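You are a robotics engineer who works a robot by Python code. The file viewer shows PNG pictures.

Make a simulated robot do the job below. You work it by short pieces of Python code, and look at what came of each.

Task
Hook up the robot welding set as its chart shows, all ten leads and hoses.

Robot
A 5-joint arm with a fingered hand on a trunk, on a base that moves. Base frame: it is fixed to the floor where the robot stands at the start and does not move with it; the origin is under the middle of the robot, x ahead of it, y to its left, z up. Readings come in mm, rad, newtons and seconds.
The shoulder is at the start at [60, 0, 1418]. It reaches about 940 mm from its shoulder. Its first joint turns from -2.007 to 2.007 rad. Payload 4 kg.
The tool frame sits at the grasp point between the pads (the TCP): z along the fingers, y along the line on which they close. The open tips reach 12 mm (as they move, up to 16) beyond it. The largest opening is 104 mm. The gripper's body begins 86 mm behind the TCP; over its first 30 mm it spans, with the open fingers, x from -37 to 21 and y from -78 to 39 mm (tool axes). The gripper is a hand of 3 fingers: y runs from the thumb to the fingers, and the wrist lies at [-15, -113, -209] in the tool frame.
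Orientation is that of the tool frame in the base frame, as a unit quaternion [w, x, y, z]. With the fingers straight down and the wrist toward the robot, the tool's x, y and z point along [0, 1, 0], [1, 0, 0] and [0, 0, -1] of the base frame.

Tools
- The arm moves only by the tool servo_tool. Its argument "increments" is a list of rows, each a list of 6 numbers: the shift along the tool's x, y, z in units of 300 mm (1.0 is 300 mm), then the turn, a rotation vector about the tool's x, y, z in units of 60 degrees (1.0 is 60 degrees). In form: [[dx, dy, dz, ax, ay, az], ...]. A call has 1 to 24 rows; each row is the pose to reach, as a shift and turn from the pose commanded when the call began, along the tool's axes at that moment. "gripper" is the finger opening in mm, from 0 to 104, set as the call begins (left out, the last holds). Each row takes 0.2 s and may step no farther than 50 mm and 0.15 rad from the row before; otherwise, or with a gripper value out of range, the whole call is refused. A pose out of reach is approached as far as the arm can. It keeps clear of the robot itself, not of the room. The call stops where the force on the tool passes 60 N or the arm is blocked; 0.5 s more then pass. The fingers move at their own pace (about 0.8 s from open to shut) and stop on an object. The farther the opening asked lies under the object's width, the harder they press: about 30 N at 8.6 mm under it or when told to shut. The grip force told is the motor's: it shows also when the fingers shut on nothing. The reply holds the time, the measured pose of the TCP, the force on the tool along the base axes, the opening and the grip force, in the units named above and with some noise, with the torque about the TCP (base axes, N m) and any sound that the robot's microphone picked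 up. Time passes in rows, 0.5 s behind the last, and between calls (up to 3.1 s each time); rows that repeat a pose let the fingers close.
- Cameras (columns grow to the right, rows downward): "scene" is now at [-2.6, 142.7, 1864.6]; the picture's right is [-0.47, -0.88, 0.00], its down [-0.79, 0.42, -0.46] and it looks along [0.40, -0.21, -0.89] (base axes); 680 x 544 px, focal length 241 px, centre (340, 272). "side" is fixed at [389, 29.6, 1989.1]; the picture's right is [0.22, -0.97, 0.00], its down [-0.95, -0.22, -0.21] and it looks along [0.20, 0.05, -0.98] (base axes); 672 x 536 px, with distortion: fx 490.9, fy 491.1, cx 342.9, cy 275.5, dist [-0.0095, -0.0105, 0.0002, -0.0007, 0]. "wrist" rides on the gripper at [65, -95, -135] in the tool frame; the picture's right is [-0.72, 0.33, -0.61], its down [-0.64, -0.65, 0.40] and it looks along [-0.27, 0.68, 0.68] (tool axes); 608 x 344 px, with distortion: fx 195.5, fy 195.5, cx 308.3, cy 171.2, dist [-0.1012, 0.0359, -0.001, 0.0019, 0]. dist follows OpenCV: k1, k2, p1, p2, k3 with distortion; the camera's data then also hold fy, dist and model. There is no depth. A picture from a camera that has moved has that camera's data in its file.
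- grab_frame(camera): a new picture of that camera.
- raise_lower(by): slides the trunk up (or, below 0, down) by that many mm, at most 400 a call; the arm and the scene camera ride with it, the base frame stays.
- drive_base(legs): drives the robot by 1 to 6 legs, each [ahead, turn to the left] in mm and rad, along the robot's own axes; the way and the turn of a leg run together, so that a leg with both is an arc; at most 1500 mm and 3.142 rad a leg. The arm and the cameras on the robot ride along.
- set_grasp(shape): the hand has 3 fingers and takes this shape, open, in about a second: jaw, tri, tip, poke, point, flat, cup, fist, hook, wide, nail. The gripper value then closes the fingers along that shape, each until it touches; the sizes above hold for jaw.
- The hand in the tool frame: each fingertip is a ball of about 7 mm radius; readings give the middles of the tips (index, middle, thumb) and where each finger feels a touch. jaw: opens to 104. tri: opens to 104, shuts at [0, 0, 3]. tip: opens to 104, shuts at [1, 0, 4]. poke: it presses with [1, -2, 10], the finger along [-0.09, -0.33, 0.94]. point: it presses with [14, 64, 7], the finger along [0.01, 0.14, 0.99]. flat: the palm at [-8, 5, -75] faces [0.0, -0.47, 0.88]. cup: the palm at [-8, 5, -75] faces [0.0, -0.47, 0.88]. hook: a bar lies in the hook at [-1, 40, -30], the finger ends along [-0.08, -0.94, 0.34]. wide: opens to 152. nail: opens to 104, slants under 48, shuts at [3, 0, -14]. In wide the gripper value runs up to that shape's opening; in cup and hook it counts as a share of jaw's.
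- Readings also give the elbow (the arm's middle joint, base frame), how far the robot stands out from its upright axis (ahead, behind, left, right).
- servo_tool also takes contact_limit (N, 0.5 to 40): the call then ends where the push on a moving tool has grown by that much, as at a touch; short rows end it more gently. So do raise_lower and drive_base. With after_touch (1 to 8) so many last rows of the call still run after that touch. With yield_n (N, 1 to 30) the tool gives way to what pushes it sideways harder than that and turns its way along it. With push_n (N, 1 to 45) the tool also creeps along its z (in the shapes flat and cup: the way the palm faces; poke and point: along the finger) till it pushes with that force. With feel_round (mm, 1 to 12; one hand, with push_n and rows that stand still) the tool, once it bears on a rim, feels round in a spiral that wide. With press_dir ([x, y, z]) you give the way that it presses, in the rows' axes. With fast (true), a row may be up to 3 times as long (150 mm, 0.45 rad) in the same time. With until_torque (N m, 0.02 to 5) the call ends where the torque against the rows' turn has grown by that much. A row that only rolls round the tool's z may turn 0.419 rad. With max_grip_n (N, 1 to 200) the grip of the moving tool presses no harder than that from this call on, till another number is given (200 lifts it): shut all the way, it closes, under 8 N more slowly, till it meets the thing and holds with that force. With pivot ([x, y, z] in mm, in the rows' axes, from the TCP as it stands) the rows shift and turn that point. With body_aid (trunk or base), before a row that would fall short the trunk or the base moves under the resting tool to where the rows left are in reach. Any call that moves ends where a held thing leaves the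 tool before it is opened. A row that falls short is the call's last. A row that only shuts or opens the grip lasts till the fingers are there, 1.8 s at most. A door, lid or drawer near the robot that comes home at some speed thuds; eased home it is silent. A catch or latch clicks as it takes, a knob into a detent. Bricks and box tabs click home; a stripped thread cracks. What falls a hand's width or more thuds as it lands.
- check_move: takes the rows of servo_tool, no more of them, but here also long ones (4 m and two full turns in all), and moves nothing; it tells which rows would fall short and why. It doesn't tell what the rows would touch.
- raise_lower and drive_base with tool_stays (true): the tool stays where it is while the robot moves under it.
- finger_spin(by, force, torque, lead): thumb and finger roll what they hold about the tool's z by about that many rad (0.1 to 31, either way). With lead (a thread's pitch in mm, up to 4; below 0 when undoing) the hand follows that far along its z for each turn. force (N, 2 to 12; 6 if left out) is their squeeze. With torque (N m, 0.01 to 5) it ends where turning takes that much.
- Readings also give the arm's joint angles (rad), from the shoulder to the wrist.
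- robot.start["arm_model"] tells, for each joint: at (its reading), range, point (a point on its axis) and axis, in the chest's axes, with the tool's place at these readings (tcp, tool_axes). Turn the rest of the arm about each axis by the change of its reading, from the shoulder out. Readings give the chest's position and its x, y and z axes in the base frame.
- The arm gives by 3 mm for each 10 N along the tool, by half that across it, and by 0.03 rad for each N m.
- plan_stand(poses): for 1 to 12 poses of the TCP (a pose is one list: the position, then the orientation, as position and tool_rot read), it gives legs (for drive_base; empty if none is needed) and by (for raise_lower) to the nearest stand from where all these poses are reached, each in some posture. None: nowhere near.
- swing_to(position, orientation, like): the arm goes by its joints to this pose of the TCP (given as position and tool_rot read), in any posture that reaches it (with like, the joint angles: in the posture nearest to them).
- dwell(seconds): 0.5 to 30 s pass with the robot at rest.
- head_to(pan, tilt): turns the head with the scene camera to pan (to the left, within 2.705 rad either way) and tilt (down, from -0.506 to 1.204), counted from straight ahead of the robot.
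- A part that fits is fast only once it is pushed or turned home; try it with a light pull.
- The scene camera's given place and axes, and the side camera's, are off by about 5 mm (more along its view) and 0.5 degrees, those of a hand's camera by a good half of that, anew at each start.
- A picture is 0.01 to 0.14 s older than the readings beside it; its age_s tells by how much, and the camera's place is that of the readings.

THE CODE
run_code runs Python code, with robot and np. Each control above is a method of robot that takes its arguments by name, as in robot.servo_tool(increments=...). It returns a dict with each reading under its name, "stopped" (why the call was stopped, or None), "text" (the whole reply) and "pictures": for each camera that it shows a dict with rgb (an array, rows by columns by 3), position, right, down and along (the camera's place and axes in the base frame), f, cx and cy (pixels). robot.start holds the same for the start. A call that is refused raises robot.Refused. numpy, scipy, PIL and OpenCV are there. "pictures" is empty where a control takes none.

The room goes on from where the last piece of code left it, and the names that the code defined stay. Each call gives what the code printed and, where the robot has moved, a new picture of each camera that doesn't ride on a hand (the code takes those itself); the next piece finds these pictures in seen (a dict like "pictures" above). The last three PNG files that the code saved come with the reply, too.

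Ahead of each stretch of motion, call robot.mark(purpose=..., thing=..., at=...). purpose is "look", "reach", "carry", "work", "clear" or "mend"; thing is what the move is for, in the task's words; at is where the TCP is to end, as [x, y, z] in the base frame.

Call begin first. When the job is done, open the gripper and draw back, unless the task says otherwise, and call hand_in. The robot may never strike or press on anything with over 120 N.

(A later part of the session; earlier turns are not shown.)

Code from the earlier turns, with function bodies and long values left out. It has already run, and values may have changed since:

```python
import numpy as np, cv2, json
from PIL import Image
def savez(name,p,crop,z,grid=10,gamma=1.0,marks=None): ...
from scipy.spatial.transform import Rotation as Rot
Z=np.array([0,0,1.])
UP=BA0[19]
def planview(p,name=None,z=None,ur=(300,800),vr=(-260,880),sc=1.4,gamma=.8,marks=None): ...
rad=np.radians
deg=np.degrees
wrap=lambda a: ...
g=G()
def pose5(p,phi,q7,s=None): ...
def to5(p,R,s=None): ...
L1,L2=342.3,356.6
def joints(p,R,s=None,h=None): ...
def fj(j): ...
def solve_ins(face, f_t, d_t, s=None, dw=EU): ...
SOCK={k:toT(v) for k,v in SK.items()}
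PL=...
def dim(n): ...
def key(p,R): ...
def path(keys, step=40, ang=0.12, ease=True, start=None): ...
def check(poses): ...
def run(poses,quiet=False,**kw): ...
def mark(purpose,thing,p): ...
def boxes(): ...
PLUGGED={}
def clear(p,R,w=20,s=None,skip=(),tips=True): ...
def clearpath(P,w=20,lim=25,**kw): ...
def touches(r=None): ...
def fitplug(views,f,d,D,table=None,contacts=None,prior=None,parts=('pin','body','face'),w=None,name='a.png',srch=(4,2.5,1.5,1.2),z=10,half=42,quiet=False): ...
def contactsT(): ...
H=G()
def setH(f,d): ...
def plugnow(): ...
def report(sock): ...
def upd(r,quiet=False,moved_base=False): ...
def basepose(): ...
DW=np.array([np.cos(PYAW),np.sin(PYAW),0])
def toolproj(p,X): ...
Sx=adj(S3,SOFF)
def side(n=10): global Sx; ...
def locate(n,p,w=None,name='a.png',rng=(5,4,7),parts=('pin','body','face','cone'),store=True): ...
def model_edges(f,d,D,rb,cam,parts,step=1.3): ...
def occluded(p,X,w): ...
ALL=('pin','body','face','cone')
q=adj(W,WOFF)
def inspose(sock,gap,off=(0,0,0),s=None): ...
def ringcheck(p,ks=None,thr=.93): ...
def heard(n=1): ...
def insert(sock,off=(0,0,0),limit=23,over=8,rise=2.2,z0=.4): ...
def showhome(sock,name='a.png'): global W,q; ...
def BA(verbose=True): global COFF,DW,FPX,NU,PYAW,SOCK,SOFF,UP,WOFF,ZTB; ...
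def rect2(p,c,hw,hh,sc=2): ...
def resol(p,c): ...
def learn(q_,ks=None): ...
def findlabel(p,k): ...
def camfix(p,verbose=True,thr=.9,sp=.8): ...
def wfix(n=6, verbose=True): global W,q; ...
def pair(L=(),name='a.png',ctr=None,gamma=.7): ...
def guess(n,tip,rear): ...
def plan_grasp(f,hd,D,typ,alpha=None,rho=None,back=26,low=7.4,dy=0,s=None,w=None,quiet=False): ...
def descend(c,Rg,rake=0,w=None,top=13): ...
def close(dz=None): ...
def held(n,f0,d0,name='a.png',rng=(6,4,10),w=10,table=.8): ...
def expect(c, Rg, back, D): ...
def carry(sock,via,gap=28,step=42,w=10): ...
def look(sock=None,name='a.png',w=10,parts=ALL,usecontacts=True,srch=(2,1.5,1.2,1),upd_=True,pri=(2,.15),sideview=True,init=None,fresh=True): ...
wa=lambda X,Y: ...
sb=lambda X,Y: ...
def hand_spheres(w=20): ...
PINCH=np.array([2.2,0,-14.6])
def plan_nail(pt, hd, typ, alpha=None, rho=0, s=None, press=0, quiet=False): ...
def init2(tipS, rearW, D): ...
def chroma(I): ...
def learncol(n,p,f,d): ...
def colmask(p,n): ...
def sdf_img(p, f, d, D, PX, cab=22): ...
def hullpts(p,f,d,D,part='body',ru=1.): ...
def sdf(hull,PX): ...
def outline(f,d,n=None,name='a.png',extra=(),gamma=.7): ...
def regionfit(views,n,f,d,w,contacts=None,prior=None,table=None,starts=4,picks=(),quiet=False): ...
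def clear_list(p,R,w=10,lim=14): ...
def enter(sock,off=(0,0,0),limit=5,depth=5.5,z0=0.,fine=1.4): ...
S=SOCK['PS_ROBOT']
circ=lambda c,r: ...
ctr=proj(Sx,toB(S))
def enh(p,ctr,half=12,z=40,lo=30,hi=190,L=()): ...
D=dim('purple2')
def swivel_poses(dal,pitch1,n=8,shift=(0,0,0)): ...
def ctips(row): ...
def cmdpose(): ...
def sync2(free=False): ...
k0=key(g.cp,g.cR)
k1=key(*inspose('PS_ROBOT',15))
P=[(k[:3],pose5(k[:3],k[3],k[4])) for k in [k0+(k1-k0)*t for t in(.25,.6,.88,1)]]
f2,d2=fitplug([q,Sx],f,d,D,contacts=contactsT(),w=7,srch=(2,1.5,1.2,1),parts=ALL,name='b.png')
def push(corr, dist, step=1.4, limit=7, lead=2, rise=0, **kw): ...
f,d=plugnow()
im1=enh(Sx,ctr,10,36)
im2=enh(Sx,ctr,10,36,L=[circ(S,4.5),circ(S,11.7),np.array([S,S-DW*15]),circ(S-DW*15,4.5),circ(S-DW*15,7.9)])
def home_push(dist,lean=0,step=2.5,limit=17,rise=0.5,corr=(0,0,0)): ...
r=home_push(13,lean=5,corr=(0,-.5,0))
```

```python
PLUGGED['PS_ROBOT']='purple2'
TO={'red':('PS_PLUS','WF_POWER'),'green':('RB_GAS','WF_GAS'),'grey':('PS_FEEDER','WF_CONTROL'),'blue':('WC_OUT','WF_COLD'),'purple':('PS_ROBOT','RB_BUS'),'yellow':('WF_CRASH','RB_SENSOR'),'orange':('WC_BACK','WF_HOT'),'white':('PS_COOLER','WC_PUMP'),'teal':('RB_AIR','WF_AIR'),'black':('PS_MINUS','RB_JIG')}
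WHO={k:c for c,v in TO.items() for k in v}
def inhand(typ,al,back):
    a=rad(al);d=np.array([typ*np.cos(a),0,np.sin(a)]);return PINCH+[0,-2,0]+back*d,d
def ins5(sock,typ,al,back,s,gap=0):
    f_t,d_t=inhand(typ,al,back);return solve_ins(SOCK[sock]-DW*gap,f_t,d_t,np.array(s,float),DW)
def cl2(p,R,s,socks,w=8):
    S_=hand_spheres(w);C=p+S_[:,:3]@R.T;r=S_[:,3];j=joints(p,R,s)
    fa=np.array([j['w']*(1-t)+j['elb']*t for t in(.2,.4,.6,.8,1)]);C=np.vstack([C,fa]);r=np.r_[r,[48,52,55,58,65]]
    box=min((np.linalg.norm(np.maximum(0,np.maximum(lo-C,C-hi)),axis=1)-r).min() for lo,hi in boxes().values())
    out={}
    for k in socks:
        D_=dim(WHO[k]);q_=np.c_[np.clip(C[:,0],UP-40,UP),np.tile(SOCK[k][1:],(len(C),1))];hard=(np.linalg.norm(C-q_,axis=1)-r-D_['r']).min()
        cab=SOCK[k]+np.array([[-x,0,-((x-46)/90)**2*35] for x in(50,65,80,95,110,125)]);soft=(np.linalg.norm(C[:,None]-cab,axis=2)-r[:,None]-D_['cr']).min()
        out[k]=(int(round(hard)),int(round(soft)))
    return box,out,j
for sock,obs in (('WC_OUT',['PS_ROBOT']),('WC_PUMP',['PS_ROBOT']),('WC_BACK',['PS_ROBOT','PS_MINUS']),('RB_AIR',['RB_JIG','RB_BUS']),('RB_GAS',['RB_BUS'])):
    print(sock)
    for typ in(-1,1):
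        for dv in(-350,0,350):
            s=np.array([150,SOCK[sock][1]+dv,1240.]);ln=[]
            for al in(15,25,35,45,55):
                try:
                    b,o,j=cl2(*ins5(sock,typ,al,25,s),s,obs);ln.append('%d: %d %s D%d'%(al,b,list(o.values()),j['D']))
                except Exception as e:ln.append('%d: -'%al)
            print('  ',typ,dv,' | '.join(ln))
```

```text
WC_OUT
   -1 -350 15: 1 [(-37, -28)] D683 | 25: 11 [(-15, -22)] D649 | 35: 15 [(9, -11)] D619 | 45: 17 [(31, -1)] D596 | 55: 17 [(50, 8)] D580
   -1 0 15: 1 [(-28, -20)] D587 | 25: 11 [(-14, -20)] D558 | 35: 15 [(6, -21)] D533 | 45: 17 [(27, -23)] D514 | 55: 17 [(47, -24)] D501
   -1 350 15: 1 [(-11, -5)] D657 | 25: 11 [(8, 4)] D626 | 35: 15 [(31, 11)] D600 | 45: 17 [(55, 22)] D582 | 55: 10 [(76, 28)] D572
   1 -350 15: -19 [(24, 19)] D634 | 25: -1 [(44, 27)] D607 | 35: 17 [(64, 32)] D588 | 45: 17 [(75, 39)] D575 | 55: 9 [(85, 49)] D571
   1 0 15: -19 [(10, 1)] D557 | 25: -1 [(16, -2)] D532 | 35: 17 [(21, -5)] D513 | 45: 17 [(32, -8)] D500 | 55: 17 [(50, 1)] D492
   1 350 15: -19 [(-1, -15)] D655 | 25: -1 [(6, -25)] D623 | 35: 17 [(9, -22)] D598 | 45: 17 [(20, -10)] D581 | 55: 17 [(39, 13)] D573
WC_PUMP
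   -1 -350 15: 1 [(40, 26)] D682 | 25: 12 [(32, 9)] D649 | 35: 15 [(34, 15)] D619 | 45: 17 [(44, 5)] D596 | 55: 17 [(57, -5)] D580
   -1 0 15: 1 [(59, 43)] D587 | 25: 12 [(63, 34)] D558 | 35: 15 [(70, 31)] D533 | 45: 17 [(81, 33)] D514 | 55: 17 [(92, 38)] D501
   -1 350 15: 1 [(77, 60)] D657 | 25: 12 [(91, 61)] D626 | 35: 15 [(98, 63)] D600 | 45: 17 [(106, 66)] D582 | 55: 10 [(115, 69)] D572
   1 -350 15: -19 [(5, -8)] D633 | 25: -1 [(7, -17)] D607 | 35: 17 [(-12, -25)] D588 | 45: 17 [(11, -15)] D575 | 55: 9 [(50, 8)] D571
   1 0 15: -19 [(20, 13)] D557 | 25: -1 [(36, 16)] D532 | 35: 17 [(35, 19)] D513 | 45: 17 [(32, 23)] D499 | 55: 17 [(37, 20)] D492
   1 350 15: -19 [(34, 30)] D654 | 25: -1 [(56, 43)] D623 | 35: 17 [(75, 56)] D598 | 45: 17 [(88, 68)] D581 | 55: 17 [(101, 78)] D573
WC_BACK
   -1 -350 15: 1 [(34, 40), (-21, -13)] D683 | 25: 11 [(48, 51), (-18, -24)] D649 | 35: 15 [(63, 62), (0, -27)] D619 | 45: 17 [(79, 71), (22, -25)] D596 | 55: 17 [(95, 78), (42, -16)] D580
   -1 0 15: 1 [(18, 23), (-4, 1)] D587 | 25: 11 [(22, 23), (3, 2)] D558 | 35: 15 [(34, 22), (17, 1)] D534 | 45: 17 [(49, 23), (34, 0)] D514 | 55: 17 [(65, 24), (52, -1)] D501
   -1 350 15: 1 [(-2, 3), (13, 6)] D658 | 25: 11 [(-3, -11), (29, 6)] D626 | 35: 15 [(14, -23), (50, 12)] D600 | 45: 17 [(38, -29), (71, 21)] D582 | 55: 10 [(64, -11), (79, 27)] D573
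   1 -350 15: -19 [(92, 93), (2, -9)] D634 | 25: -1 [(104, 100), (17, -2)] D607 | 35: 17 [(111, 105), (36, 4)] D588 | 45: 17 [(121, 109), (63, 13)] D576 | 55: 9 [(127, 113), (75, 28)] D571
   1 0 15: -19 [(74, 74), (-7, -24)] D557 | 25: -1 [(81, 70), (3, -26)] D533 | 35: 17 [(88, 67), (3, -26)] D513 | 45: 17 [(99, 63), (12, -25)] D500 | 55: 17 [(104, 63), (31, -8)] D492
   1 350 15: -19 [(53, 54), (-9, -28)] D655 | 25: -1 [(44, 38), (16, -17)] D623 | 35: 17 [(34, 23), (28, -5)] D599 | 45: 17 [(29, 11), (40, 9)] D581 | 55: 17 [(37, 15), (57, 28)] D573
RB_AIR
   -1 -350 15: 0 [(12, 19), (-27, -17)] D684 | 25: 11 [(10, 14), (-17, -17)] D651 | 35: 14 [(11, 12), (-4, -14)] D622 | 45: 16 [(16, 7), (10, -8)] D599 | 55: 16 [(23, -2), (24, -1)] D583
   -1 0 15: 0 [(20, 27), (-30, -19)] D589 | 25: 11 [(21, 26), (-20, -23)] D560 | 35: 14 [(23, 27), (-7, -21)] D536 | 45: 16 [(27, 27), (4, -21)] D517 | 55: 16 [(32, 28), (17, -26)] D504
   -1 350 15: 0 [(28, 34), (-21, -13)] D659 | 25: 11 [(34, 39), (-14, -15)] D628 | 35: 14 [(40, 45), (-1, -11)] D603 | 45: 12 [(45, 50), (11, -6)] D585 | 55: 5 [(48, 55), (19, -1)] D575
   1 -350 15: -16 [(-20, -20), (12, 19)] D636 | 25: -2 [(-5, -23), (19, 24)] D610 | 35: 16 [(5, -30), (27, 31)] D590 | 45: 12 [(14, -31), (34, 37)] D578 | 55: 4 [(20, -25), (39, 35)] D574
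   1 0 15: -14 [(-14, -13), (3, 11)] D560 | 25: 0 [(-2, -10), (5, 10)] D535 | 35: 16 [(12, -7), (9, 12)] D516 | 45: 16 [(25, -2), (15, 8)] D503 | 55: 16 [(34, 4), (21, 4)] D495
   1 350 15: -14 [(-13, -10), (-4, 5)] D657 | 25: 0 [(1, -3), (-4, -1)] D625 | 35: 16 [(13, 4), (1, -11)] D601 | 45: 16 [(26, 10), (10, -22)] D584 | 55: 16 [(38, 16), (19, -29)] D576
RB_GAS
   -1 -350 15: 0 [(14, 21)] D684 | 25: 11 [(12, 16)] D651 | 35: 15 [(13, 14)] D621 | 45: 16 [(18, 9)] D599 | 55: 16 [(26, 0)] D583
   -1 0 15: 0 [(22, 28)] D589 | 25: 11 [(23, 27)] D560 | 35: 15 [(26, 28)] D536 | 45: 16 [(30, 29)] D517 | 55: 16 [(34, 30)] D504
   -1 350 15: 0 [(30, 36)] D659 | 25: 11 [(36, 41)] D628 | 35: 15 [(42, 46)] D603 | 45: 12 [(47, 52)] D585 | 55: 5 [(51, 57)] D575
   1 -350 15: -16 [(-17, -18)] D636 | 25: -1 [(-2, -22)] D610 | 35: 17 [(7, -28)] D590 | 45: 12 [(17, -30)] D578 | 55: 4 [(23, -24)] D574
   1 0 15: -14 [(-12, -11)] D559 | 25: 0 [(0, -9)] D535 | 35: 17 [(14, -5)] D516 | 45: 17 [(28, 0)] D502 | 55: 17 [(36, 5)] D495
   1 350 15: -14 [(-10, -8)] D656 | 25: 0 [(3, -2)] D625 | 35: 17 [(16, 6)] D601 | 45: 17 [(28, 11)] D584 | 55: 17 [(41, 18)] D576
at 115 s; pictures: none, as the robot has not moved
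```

```python
PL['black1']=(700,202,85);PL['blue1']=(621,327,-97)
def pickinfo(n,s,typ,back=26,alpha=None,pl=None):
    u,v,hd=pl or PL[n];hd=rad(hd);pt=np.array([u,v])-back*np.array([np.cos(hd),np.sin(hd)])
    c,R=plan_nail(pt,hd,typ,alpha,0,s,quiet=True);j=joints(c,R,s)
    x=R[:,0]*typ;al=deg(np.arcsin(x[2]));turn=deg(wrap(np.arctan2(x[1],x[0])-hd))
    cl=min(v_[0] for k,v_ in clear(c,R,28,s).items() if k!='table')
    return 'a%.0f t%.0f D%.0f r%.0f psi%.0f j6 %.1f roll%.0f cl%.0f'%(al,turn,j['D'],j['r'],deg(j['psi']),j['j6'],deg(j['q7']),cl)
for s in ([200,460,1240],[230,460,1240],[200,500,1240]):
    s=np.array(s,float);print(s)
    for n in ['white1','white2','teal1','teal2','blue1','blue2','orange1','orange2','green1','grey1','grey2']:
        try:print('  ',n,pickinfo(n,s,-1),'|',pickinfo(n,s,-1,alpha=27))
        except Exception as e:print('  ',n,'-')
    print('   purple',pickinfo('purple1',s,-1,pl=(700,364,-70)),'black',pickinfo('black1',s,-1,pl=(600,200,85)))
    for k in ['WC_PUMP','PS_COOLER','RB_AIR','RB_BUS','WF_AIR','RB_GAS','WC_OUT']:
        ln=[]
        for al in(15,25,35):
            b,o,j=cl2(*ins5(k,-1,al,25,s,-8),s,[x for x in PLUGGED if abs(SOCK[x][1]-SOCK[k][1])<200]);ln.append('%d: %d %s D%d psi%.0f j6 %.1f roll%.0f'%(al,b+8,list(o.values()),j['D'],deg(j['psi']),j['j6'],deg(j['q7'])))
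        print('  ',k,' | '.join(ln))
print(L1,L2)
```

```text
[ 200.  460. 1240.]
   white1 a32 t0 D588 r518 psi-54 j6 -0.4 roll-46 cl98 | a27 t-4 D592 r527 psi-54 j6 -0.3 roll-40 cl97
   white2 a34 t0 D557 r481 psi-56 j6 -0.5 roll-49 cl132 | a27 t-6 D563 r495 psi-56 j6 -0.4 roll-40 cl130
   teal1 a8 t0 D561 r499 psi-30 j6 1.0 roll167 cl94 | a27 t18 D586 r520 psi-33 j6 1.2 roll140 cl86
   teal2 a6 t0 D546 r482 psi-30 j6 1.0 roll170 cl108 | a27 t20 D572 r504 psi-33 j6 1.2 roll140 cl100
   blue1 a7 t0 D413 r324 psi-16 j6 -0.8 roll-11 cl89 | a27 t24 D405 r303 psi-14 j6 -1.0 roll-40 cl96
   blue2 a12 t0 D380 r280 psi-16 j6 -0.9 roll-19 cl132 | a27 t18 D375 r260 psi-15 j6 -1.1 roll-40 cl138
   orange1 a47 t0 D544 r450 psi-43 j6 1.2 roll119 cl197 | a27 t-11 D493 r412 psi-41 j6 0.9 roll140 cl213
   orange2 -
   green1 a-4 t0 D282 r114 psi10 j6 -1.4 roll6 cl197 | a27 t42 D286 r95 psi16 j6 -1.6 roll-40 cl192
   grey1 a-1 t0 D313 r178 psi-12 j6 -1.2 roll2 cl225 | a27 t37 D312 r158 psi-8 j6 -1.4 roll-40 cl210
   grey2 a-2 t0 D293 r140 psi-12 j6 -1.3 roll3 cl218 | a27 t38 D295 r120 psi-7 j6 -1.6 roll-40 cl193
   purple a24 t0 D453 r367 psi-8 j6 -0.8 roll-36 cl30 black a27 t0 D681 r625 psi-36 j6 1.6 roll140 cl20
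   WC_PUMP 15: 1 [(46, 30)] D588 psi23 j6 0.4 roll-76 | 25: 12 [(41, 14)] D557 psi23 j6 0.1 roll-81 | 35: 15 [(42, 10)] D531 psi23 j6 -0.1 roll-86
   PS_COOLER 15: 1 [(71, 81)] D575 psi26 j6 0.6 roll-73 | 25: 12 [(69, 80)] D540 psi26 j6 0.3 roll-78 | 35: 15 [(68, 79)] D507 psi26 j6 0.1 roll-83
   RB_AIR 15: 0 [(31, 40)] D679 psi-37 j6 0.7 roll-138 | 25: 11 [(39, 45)] D646 psi-38 j6 0.3 roll-146 | 35: 14 [(44, 53)] D620 psi-38 j6 -0.0 roll-157
   RB_BUS 15: 3 [(47, 60)] D644 psi-36 j6 0.6 roll-136 | 25: 11 [(51, 64)] D609 psi-36 j6 0.3 roll-144 | 35: 14 [(56, 68)] D579 psi-36 j6 0.0 roll-154
   WF_AIR 15: 0 [] D589 psi-22 j6 0.4 roll-122 | 25: 11 [] D560 psi-22 j6 0.1 roll-130 | 35: 14 [] D536 psi-22 j6 -0.2 roll-138
   RB_GAS 15: 0 [(104, 114)] D638 psi-32 j6 0.5 roll-132 | 25: 11 [(106, 116)] D607 psi-32 j6 0.2 roll-140 | 35: 15 [(109, 118)] D581 psi-32 j6 -0.1 roll-150
   WC_OUT 15: 1 [(-33, -19)] D563 psi15 j6 0.3 roll-84 | 25: 11 [(-25, -26)] D533 psi15 j6 0.1 roll-90 | 35: 15 [(-4, -26)] D508 psi15 j6 -0.2 roll-96
[ 230.  460. 1240.]
   white1 a35 t0 D570 r496 psi-56 j6 -0.5 roll-49 cl98 | a27 t-7 D577 r510 psi-57 j6 -0.4 roll-40 cl97
   white2 a38 t0 D541 r459 psi-58 j6 -0.6 roll-52 cl132 | a27 t-9 D549 r479 psi-59 j6 -0.5 roll-40 cl129
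   teal1 a10 t0 D540 r475 psi-33 j6 1.0 roll164 cl96 | a27 t16 D564 r495 psi-35 j6 1.1 roll140 cl89
   teal2 a9 t0 D525 r458 psi-33 j6 0.9 roll166 cl111 | a27 t18 D550 r479 psi-36 j6 1.1 roll140 cl104
   blue1 a7 t0 D391 r295 psi-17 j6 -0.9 roll-12 cl89 | a27 t23 D384 r274 psi-15 j6 -1.0 roll-40 cl95
   blue2 a13 t0 D359 r250 psi-18 j6 -1.0 roll-20 cl132 | a27 t17 D355 r231 psi-16 j6 -1.2 roll-40 cl138
   orange1 -
   orange2 -
   green1 a-5 t0 D272 r84 psi12 j6 -1.6 roll8 cl158 | a27 t45 D278 r67 psi19 j6 -1.8 roll-40 cl160
   grey1 a-0 t0 D297 r149 psi-14 j6 -1.3 roll1 cl202 | a27 t36 D298 r128 psi-9 j6 -1.5 roll-40 cl174
   grey2 a-1 t0 D280 r111 psi-13 j6 -1.5 roll1 cl183 | a27 t37 D284 r90 psi-8 j6 -1.7 roll-40 cl157
   purple a24 t0 D429 r336 psi-9 j6 -0.8 roll-37 cl30 black a30 t0 D665 r606 psi-39 j6 1.5 roll136 cl21
   WC_PUMP 15: 1 [(46, 29)] D561 psi24 j6 0.3 roll-75 | 25: 12 [(39, 13)] D531 psi24 j6 0.0 roll-80 | 35: 15 [(40, 10)] D505 psi25 j6 -0.2 roll-85
   PS_COOLER 15: 1 [(71, 81)] D547 psi27 j6 0.5 roll-71 | 25: 12 [(69, 80)] D512 psi27 j6 0.3 roll-76 | 35: 15 [(68, 78)] D480 psi28 j6 0.0 roll-81
   RB_AIR 15: 0 [(32, 40)] D655 psi-39 j6 0.6 roll-139 | 25: 11 [(39, 46)] D622 psi-39 j6 0.2 roll-148 | 35: 14 [(45, 54)] D597 psi-39 j6 -0.1 roll-159
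   RB_BUS 15: 3 [(48, 60)] D620 psi-37 j6 0.6 roll-137 | 25: 11 [(52, 64)] D584 psi-37 j6 0.2 roll-146 | 35: 14 [(57, 69)] D554 psi-37 j6 -0.1 roll-156
   WF_AIR 15: 0 [] D563 psi-23 j6 0.3 roll-123 | 25: 11 [] D534 psi-23 j6 0.0 roll-131 | 35: 14 [] D510 psi-24 j6 -0.2 roll-140
   RB_GAS 15: 0 [(104, 114)] D613 psi-33 j6 0.4 roll-134 | 25: 11 [(106, 116)] D582 psi-34 j6 0.1 roll-142 | 35: 15 [(110, 119)] D557 psi-34 j6 -0.2 roll-152
   WC_OUT 15: 1 [(-34, -19)] D535 psi16 j6 0.2 roll-83 | 25: 11 [(-25, -26)] D506 psi16 j6 -0.0 roll-89 | 35: 15 [(-4, -26)] D482 psi16 j6 -0.2 roll-95
[ 200.  500. 1240.]
   white1 a35 t0 D615 r547 psi-56 j6 -0.3 roll-49 cl98 | a27 t-6 D622 r560 psi-56 j6 -0.2 roll-40 cl97
   white2 a37 t0 D584 r510 psi-58 j6 -0.5 roll-52 cl132 | a27 t-8 D593 r528 psi-58 j6 -0.3 roll-40 cl129
   teal1 a12 t0 D584 r524 psi-36 j6 1.1 roll160 cl99 | a27 t14 D606 r543 psi-37 j6 1.3 roll140 cl92
   teal2 a11 t0 D568 r507 psi-36 j6 1.1 roll162 cl114 | a27 t15 D592 r527 psi-38 j6 1.2 roll140 cl107
   blue1 a10 t0 D421 r334 psi-20 j6 -0.8 roll-17 cl88 | a27 t19 D414 r314 psi-19 j6 -0.9 roll-40 cl93
   blue2 a16 t0 D388 r288 psi-21 j6 -0.9 roll-25 cl132 | a27 t12 D383 r273 psi-20 j6 -1.1 roll-40 cl136
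   orange1 -
   orange2 -
   green1 a3 t0 D279 r110 psi1 j6 -1.5 roll-5 cl191 | a27 t32 D284 r88 psi6 j6 -1.7 roll-40 cl179
   grey1 a4 t0 D318 r188 psi-19 j6 -1.2 roll-6 cl224 | a27 t30 D317 r166 psi-16 j6 -1.4 roll-40 cl221
   grey2 a4 t0 D297 r150 psi-19 j6 -1.3 roll-7 cl234 | a27 t30 D299 r129 psi-16 j6 -1.5 roll-40 cl207
   purple a28 t0 D456 r366 psi-12 j6 -0.8 roll-42 cl30 black a32 t0 D714 r658 psi-40 j6 1.9 roll134 cl21
   WC_PUMP 15: 1 [(49, 32)] D575 psi19 j6 0.3 roll-79 | 25: 12 [(44, 18)] D545 psi20 j6 0.1 roll-85 | 35: 15 [(47, 13)] D520 psi20 j6 -0.1 roll-90
   PS_COOLER 15: 1 [(71, 82)] D560 psi23 j6 0.6 roll-76 | 25: 12 [(70, 81)] D525 psi23 j6 0.3 roll-81 | 35: 15 [(69, 80)] D494 psi23 j6 0.1 roll-87
   RB_AIR 15: 0 [(32, 41)] D701 psi-40 j6 0.9 roll-140 | 25: 11 [(40, 47)] D667 psi-40 j6 0.4 roll-149 | 35: 14 [(45, 54)] D641 psi-40 j6 0.0 roll-160
   RB_BUS 15: 3 [(48, 61)] D666 psi-38 j6 0.7 roll-138 | 25: 11 [(52, 64)] D629 psi-38 j6 0.4 roll-147 | 35: 14 [(57, 69)] D599 psi-39 j6 0.0 roll-157
   WF_AIR 15: 0 [] D604 psi-26 j6 0.4 roll-126 | 25: 11 [] D574 psi-26 j6 0.1 roll-133 | 35: 14 [] D549 psi-26 j6 -0.1 roll-142
   RB_GAS 15: 0 [(104, 114)] D658 psi-35 j6 0.6 roll-135 | 25: 11 [(107, 116)] D625 psi-35 j6 0.3 roll-143 | 35: 15 [(110, 119)] D600 psi-35 j6 -0.1 roll-153
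   WC_OUT 15: 1 [(-31, -18)] D555 psi11 j6 0.3 roll-88 | 25: 11 [(-24, -24)] D526 psi11 j6 0.1 roll-94 | 35: 15 [(-4, -27)] D502 psi11 j6 -0.2 roll-100
342.3 356.6
at 115 s; pictures: none, as the robot has not moved
```

```python
def unload(pull=0,w=None):
    # bring the command back to where the hand really is (plus a light pull), then open
    p_=g.p-DW*(1.5+pull);k=key(p_,g.cR);R_=pose5(p_,k[3],k[4])
    return [((g.cp+p_)/2,R_),(p_,R_)]
print('defl',(g.p-g.cp).round(1))
P=unload(2.5);mark('work','purple lead',P[-1][0]);r=run(P)
wfix(verbose=False);report('PS_ROBOT')
k0=key(g.cp,g.cR)+[2.5,0,0,0,0];zt=g.cR[:,2]
ks=[k0+np.r_[-zt*22,0,0],k0+np.r_[-zt*40+[-30,0,8],0,.05],np.r_[640,560,1030,rad(82),rad(-70)],np.r_[630,430,985,rad(90),rad(-25)]]
P=[(k0[:3],pose5(k0[:3],k0[3],k0[4]))]*2+path(ks,step=40,start=k0)
print(len(P),clearpath(P[4:],34,20),check(P)[:40],fj(joints(*P[-1])))
```

```text
defl [-8.2  0.2 -1.7]
t 115.4 p [757.5 585.4 971.8] F [ 1.3 -0.9  0.5] open 6.5 grip 30.2 stop None [] touch [[3.7, 4.7, -14.7], None, [2.0, -10.1, -15.2]]
   off [ 1.7 -1.3  1. ] [-0.11  0.08  0.23]
tip-socket [10.7  0.4 -0.5] face gap 1.3 yaw 0.6 pitch 0.2
21 {} every row is in reach
fingertips at the  D610 r610 radial-23 j1 -24 j2 0.97 j4 1.23 j6 0.94 roll-25 pitch90
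at 115 s; pictures: scene, side
```

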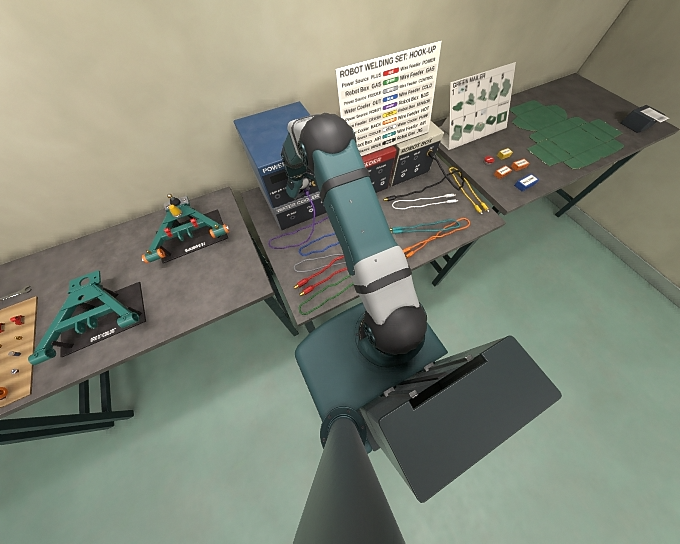

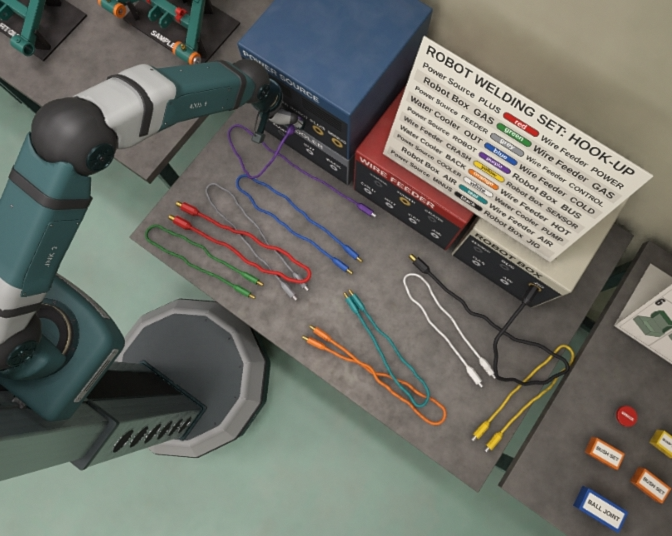

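```python
ks=[k0+np.r_[-zt*22,0,0],k0+np.r_[-zt*40+[-30,0,8],0,.05],np.r_[665,550,1020,rad(82),rad(-72)],np.r_[650,430,925,rad(90),rad(-30)]]
P=[(k0[:3],pose5(k0[:3],k0[3],k0[4]))]*2+path(ks,step=42,start=k0)
print(len(P),clearpath(P[4:],34,20))
mark('clear','purple lead',P[-1][0]);r=run(P,gripper=34);H.n=None
side();planview(Sx,'a.png')
b=basepose();print(b[:2].round(),deg(b[2]).round(1))
def legs_arc(u,v,h,back=False):
    # turn on the spot, then one arc that ends at (u,v) with heading h
    b=basepose();dv=np.array([u,v])-b[:2];a=np.arctan2(dv[1],dv[0])+(np.pi if back else 0);C=np.linalg.norm(dv);t=2*wrap(rad(h)-a)
    L=C if abs(t)<1e-3 else C*(t/2)/np.sin(t/2)
    return [[0,float(wrap(a-t/2-b[2]))],[float(L*(-1 if back else 1)),float(t)]]
print(legs_arc(150,505,-42))
```

```text
20 {}
t 119.8 p [649.4 426.9 925.4] F [-0.5 -0.4 -0.2] open 34.6 grip 0.1 stop None [] touch [None, None, None]
   off [-0.6 -3.1  0.4] [ 0.02  0.2  -0.07]
[ 44. 654.] 0.9
[[0, -1.1886863949433981], [184.54901388593711, 0.44040361507788006]]
at 120 s; pictures: scene, side, a.png
```

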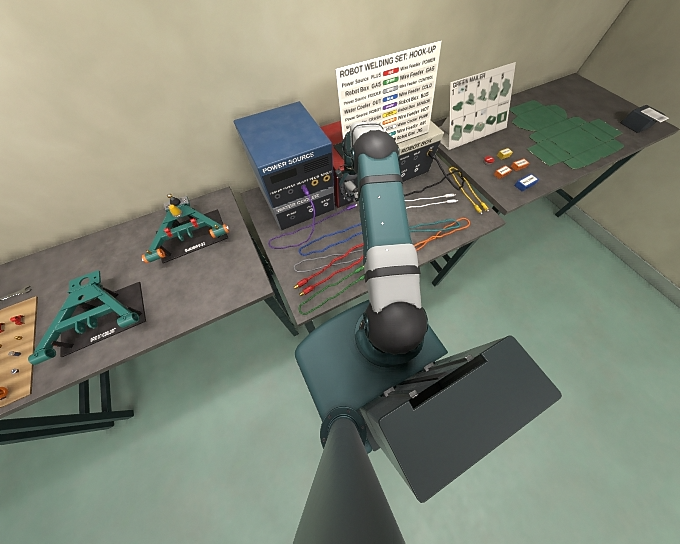

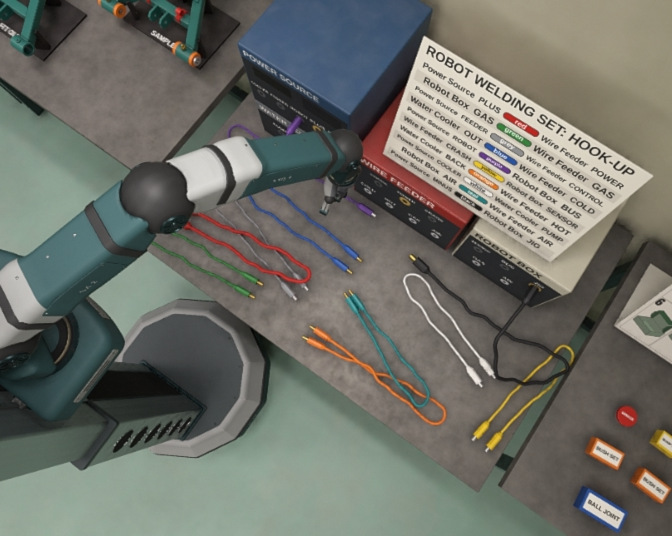

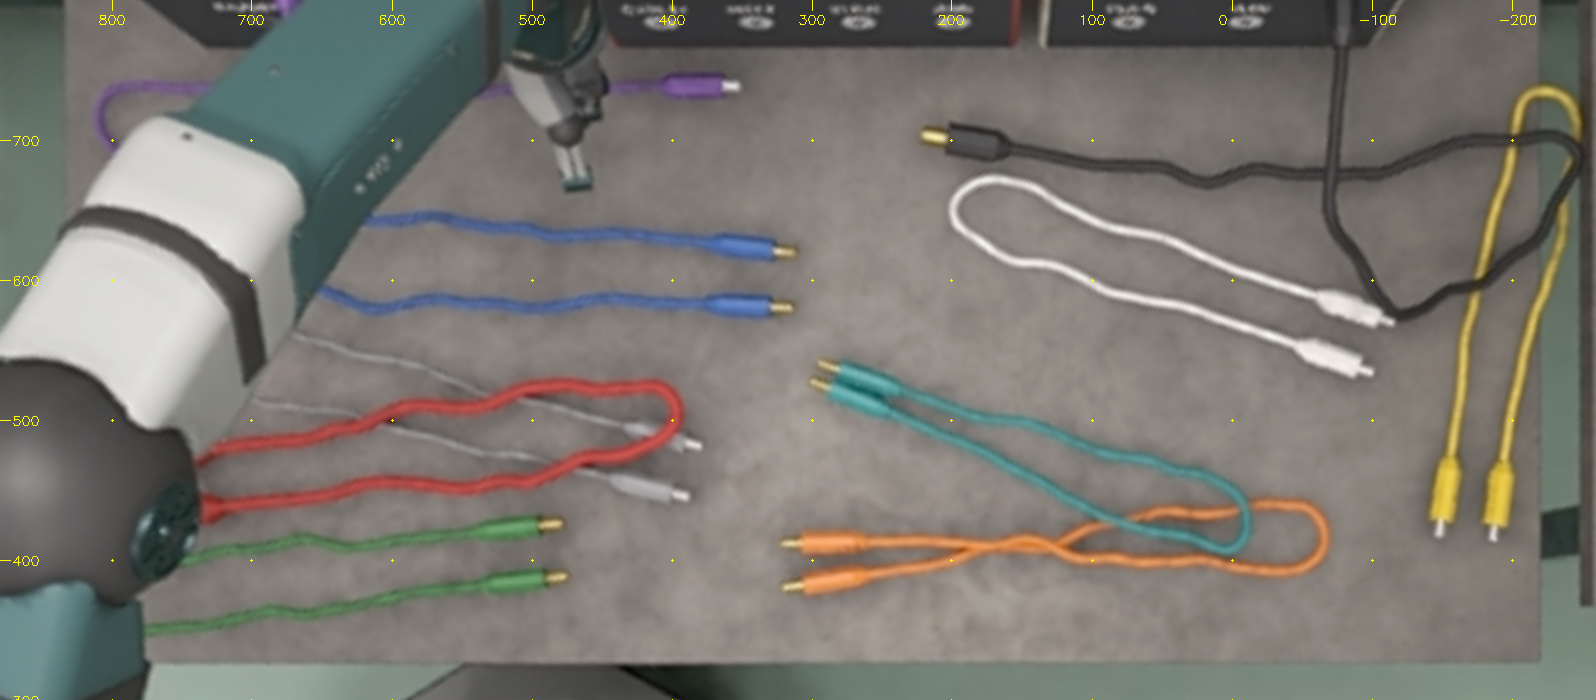

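```python
mark('reach','purple lead',g.p)
r=robot.drive_base(legs=legs_arc(150,505,-42),tool_stays=True);upd(r,moved_base=True)
b=basepose();print(b[:2].round(),deg(b[2]).round(1),g.s.round(1),fj(joints(g.p,g.R)),g.q,'e',deg(to5(g.p,g.R)[2]))
wfix();print(sync2(True),g.off.round(1),'e cmd',deg(to5(g.cp,g.cR)[2]))
savez('a.png',q,(0,0,608,344),2,grid=0,gamma=.75)
```

```text
t 134.0 p [650.5 418.7 925.1] F [ 0.5  0.  -0.7] open 34.6 grip 0.1 stop None [] touch [None, None, None]
[153. 496.] -42.3 [ 195.6  458.  1239. ] D500 r493 radial-6 j1 37 j2 0.82 j4 1.76 j6 0.55 roll-14 pitch90 [-0.637  0.824  0.     1.766  0.     0.546 -0.239] e -0.12897888211880337
camfix rings 2 labels 2 [-0.26  0.19  0.11] sd [0.23 0.31 0.43] max res 0.5
[0. 0. 0.] [ 0.9 -0.2  0.5] e cmd 0.003789681023050321
at 134 s; pictures: scene, side, a.png
```

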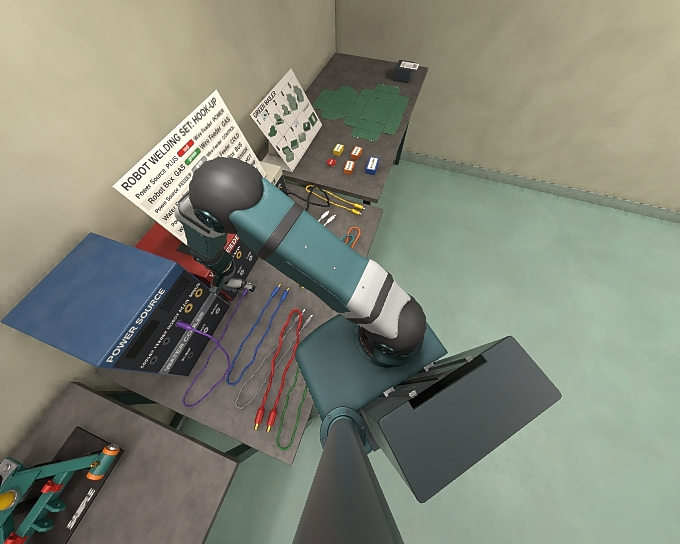

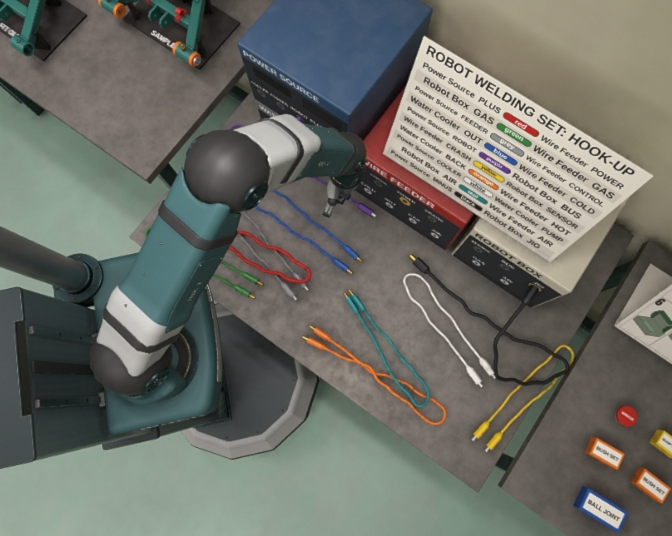

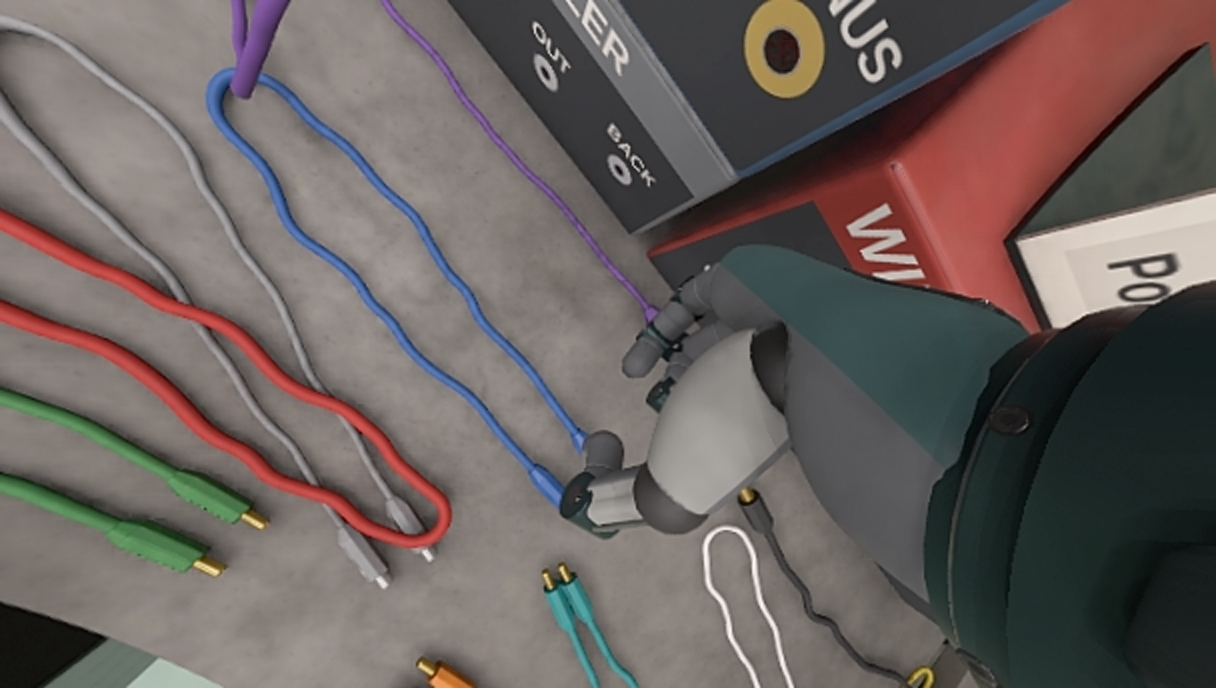

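```python
def tippose(X,t,phi,q7):
    p_=np.array(X,float)
    for i in range(4):R_=pose5(p_,phi,q7);p_=X-R_@t
    return p_,R_
IT=np.array([6,58,3.])
p1,R1=tippose(np.array([748,416,822.]),IT,rad(58),rad(0));print(R1.round(2),fj(joints(p1,R1)))
k1=key(p1,R1)
P=path([np.r_[668,418,860,rad(68),rad(-4)],k1],step=40);print(len(P),clearpath(P,60,20),check(P)[:30],[(p_+R_@IT).round() for p_,R_ in P])
mark('reach','purple lead',p1);r=run(P,gripper=100);print(r['fingertips'])
wfix();print('defl',(g.p-g.cp).round(1));print((g.p+np.array(r['fingertips'])@g.R.T).round(1))
savez('a.png',q,(200,40,480,300),4,grid=20,gamma=.75)
f,d=locate('purple1',q,w=None,name='b.png')
```

```text
[[ 0.11  0.99 -0.09]
 [ 0.99 -0.11  0.01]
 [ 0.   -0.09 -1.  ]] D444 r401 radial-7 j1 36 j2 1.00 j4 1.98 j6 -0.39 roll0 pitch58
8 {'WF': (11.2, 4, 7)} every row is in reach
fingerti [array([696., 430., 882.]), array([701., 427., 872.]), array([708., 425., 862.]), array([715., 423., 852.]), array([723., 421., 842.]), array([733., 419., 833.]), array([743., 417., 825.]), array([748., 416., 822.])]
t 136.0 p [688.9 417.2 829.8] F [ 0.4  0.7 -0.4] open 94.9 grip 0.1 stop None [] touch [None, None, None]
   off [-1.3  0.6 -0.2] [ 0.04  0.29 -0.19]
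[[-0.1, 55.7, 3.3], [-8.9, -4.2, -47.5], [0.2, -57.2, 2.6]]
camfix rings 2 labels 2 [-0.3  -0.58  0.6 ] sd [0.19 0.15 0.11] max res 0.7
defl [-0.6  1.  -0.6]
[[744.4 411.  821. ]
 [688.7 408.7 877.1]
 [632.8 424.5 832.1]]
face [738.3 365.2 787.9] heading -90.1 pitch 0.0 rb 8.2 n [42] rms 0.22 sd [0.4 0.5 0.2 0.8 0.5 0.1]
at 136 s; pictures: scene, side, a.png, b.png
```

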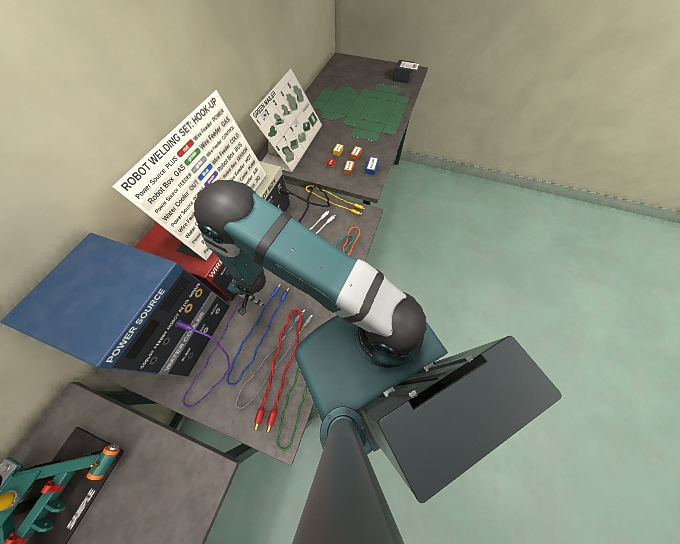

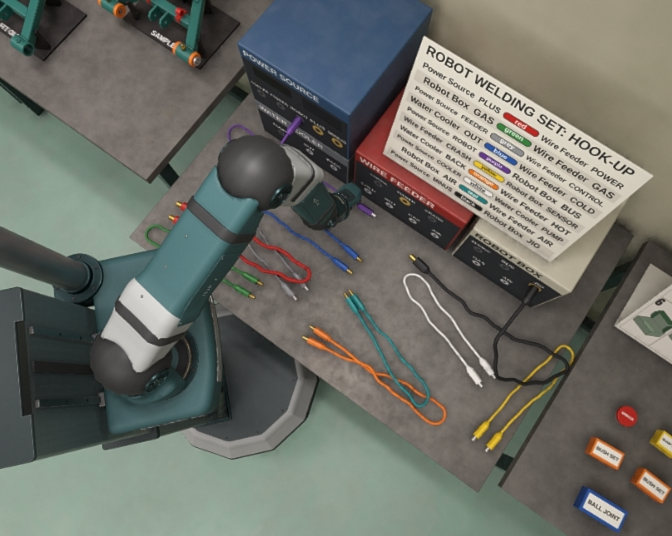

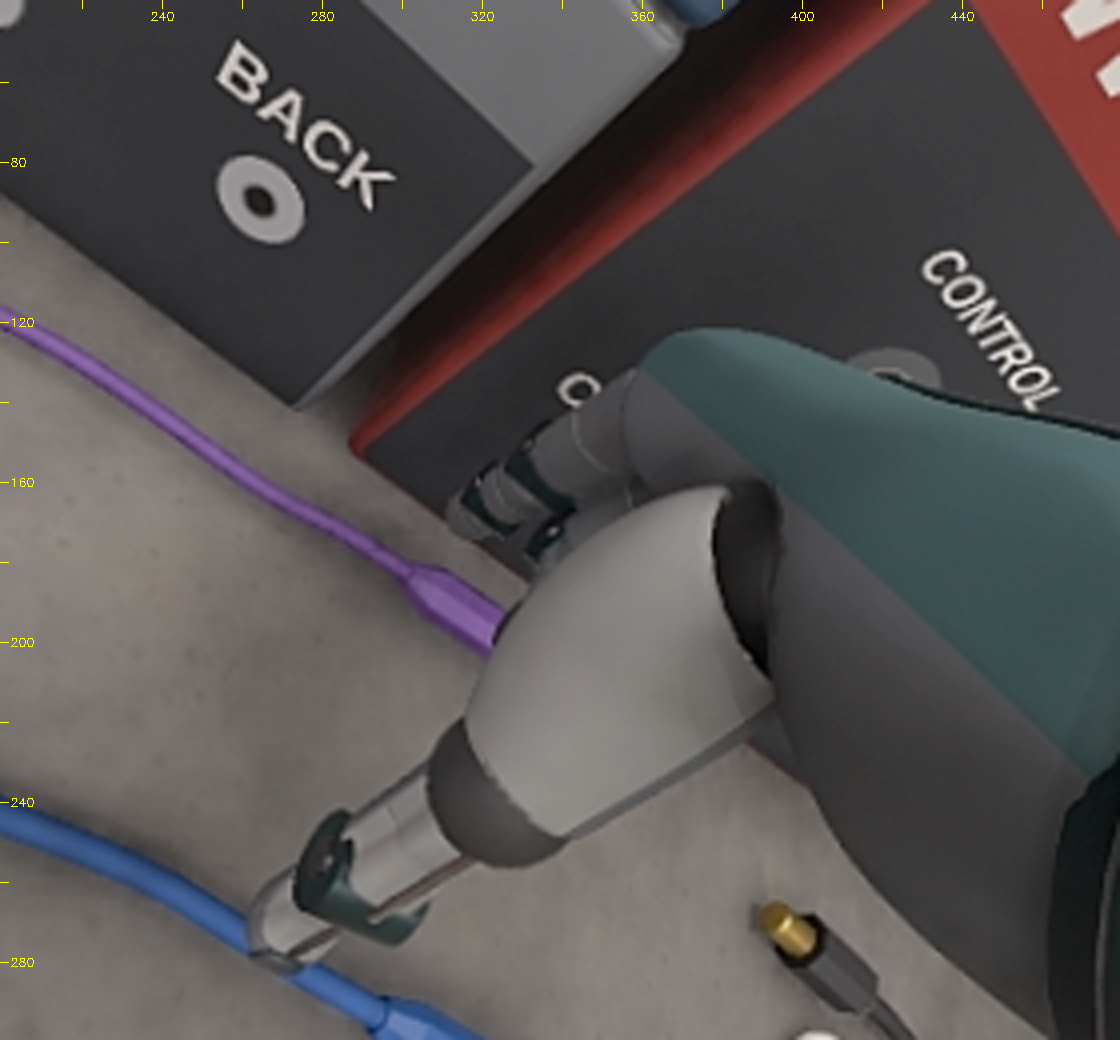

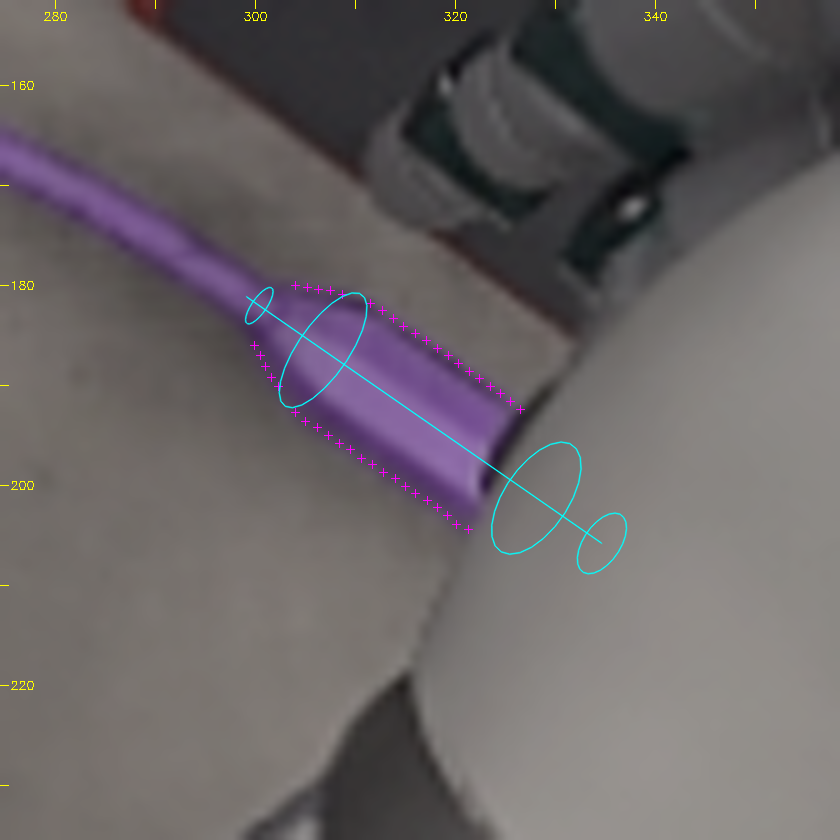

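```python
IT=np.array([0,55.7,3.3]);sync2(True)
tp_=lambda X,ph=58:tippose(np.array(X,float),IT,rad(ph),0)
P=[tp_(x) for x in([748.5,412.5,812],[750.5,414,799],[750.5,414,790.5],[749.5,414,788.4],[743,414,788.3],[732,414,788.3],[720,413,788.3],[708,412,788.3],[699,411,788.3],[696,411,788.4])]
mark('work','purple lead',P[-1][0]);r=run(P)
wfix();print('defl',(g.p-g.cp).round(1));print((g.p+np.array(r['fingertips'])@g.R.T).round(1))
savez('a.png',q,(200,40,480,300),4,grid=20,gamma=.75);side();planview(Sx,'b.png',ur=(560,800),vr=(250,520),sc=4)
```

```text
t 138.5 p [640.1 416.2 796.6] F [0.1 0.7 0.4] open 94.9 grip 0.0 stop None [] touch [None, None, None]
   off [-1.2 -1.6  0. ] [-0.15  0.14 -0.14]
camfix rings 3 labels 2 [ 0.12 -0.77 -0.36] sd [0.2  0.21 0.17] max res 0.6
defl [-0.7 -1.1  0.6]
[[695.2 409.6 788.9]
 [639.4 408.  844.9]
 [583.8 424.1 799.7]]
at 138 s; pictures: scene, side, a.png, b.png
```

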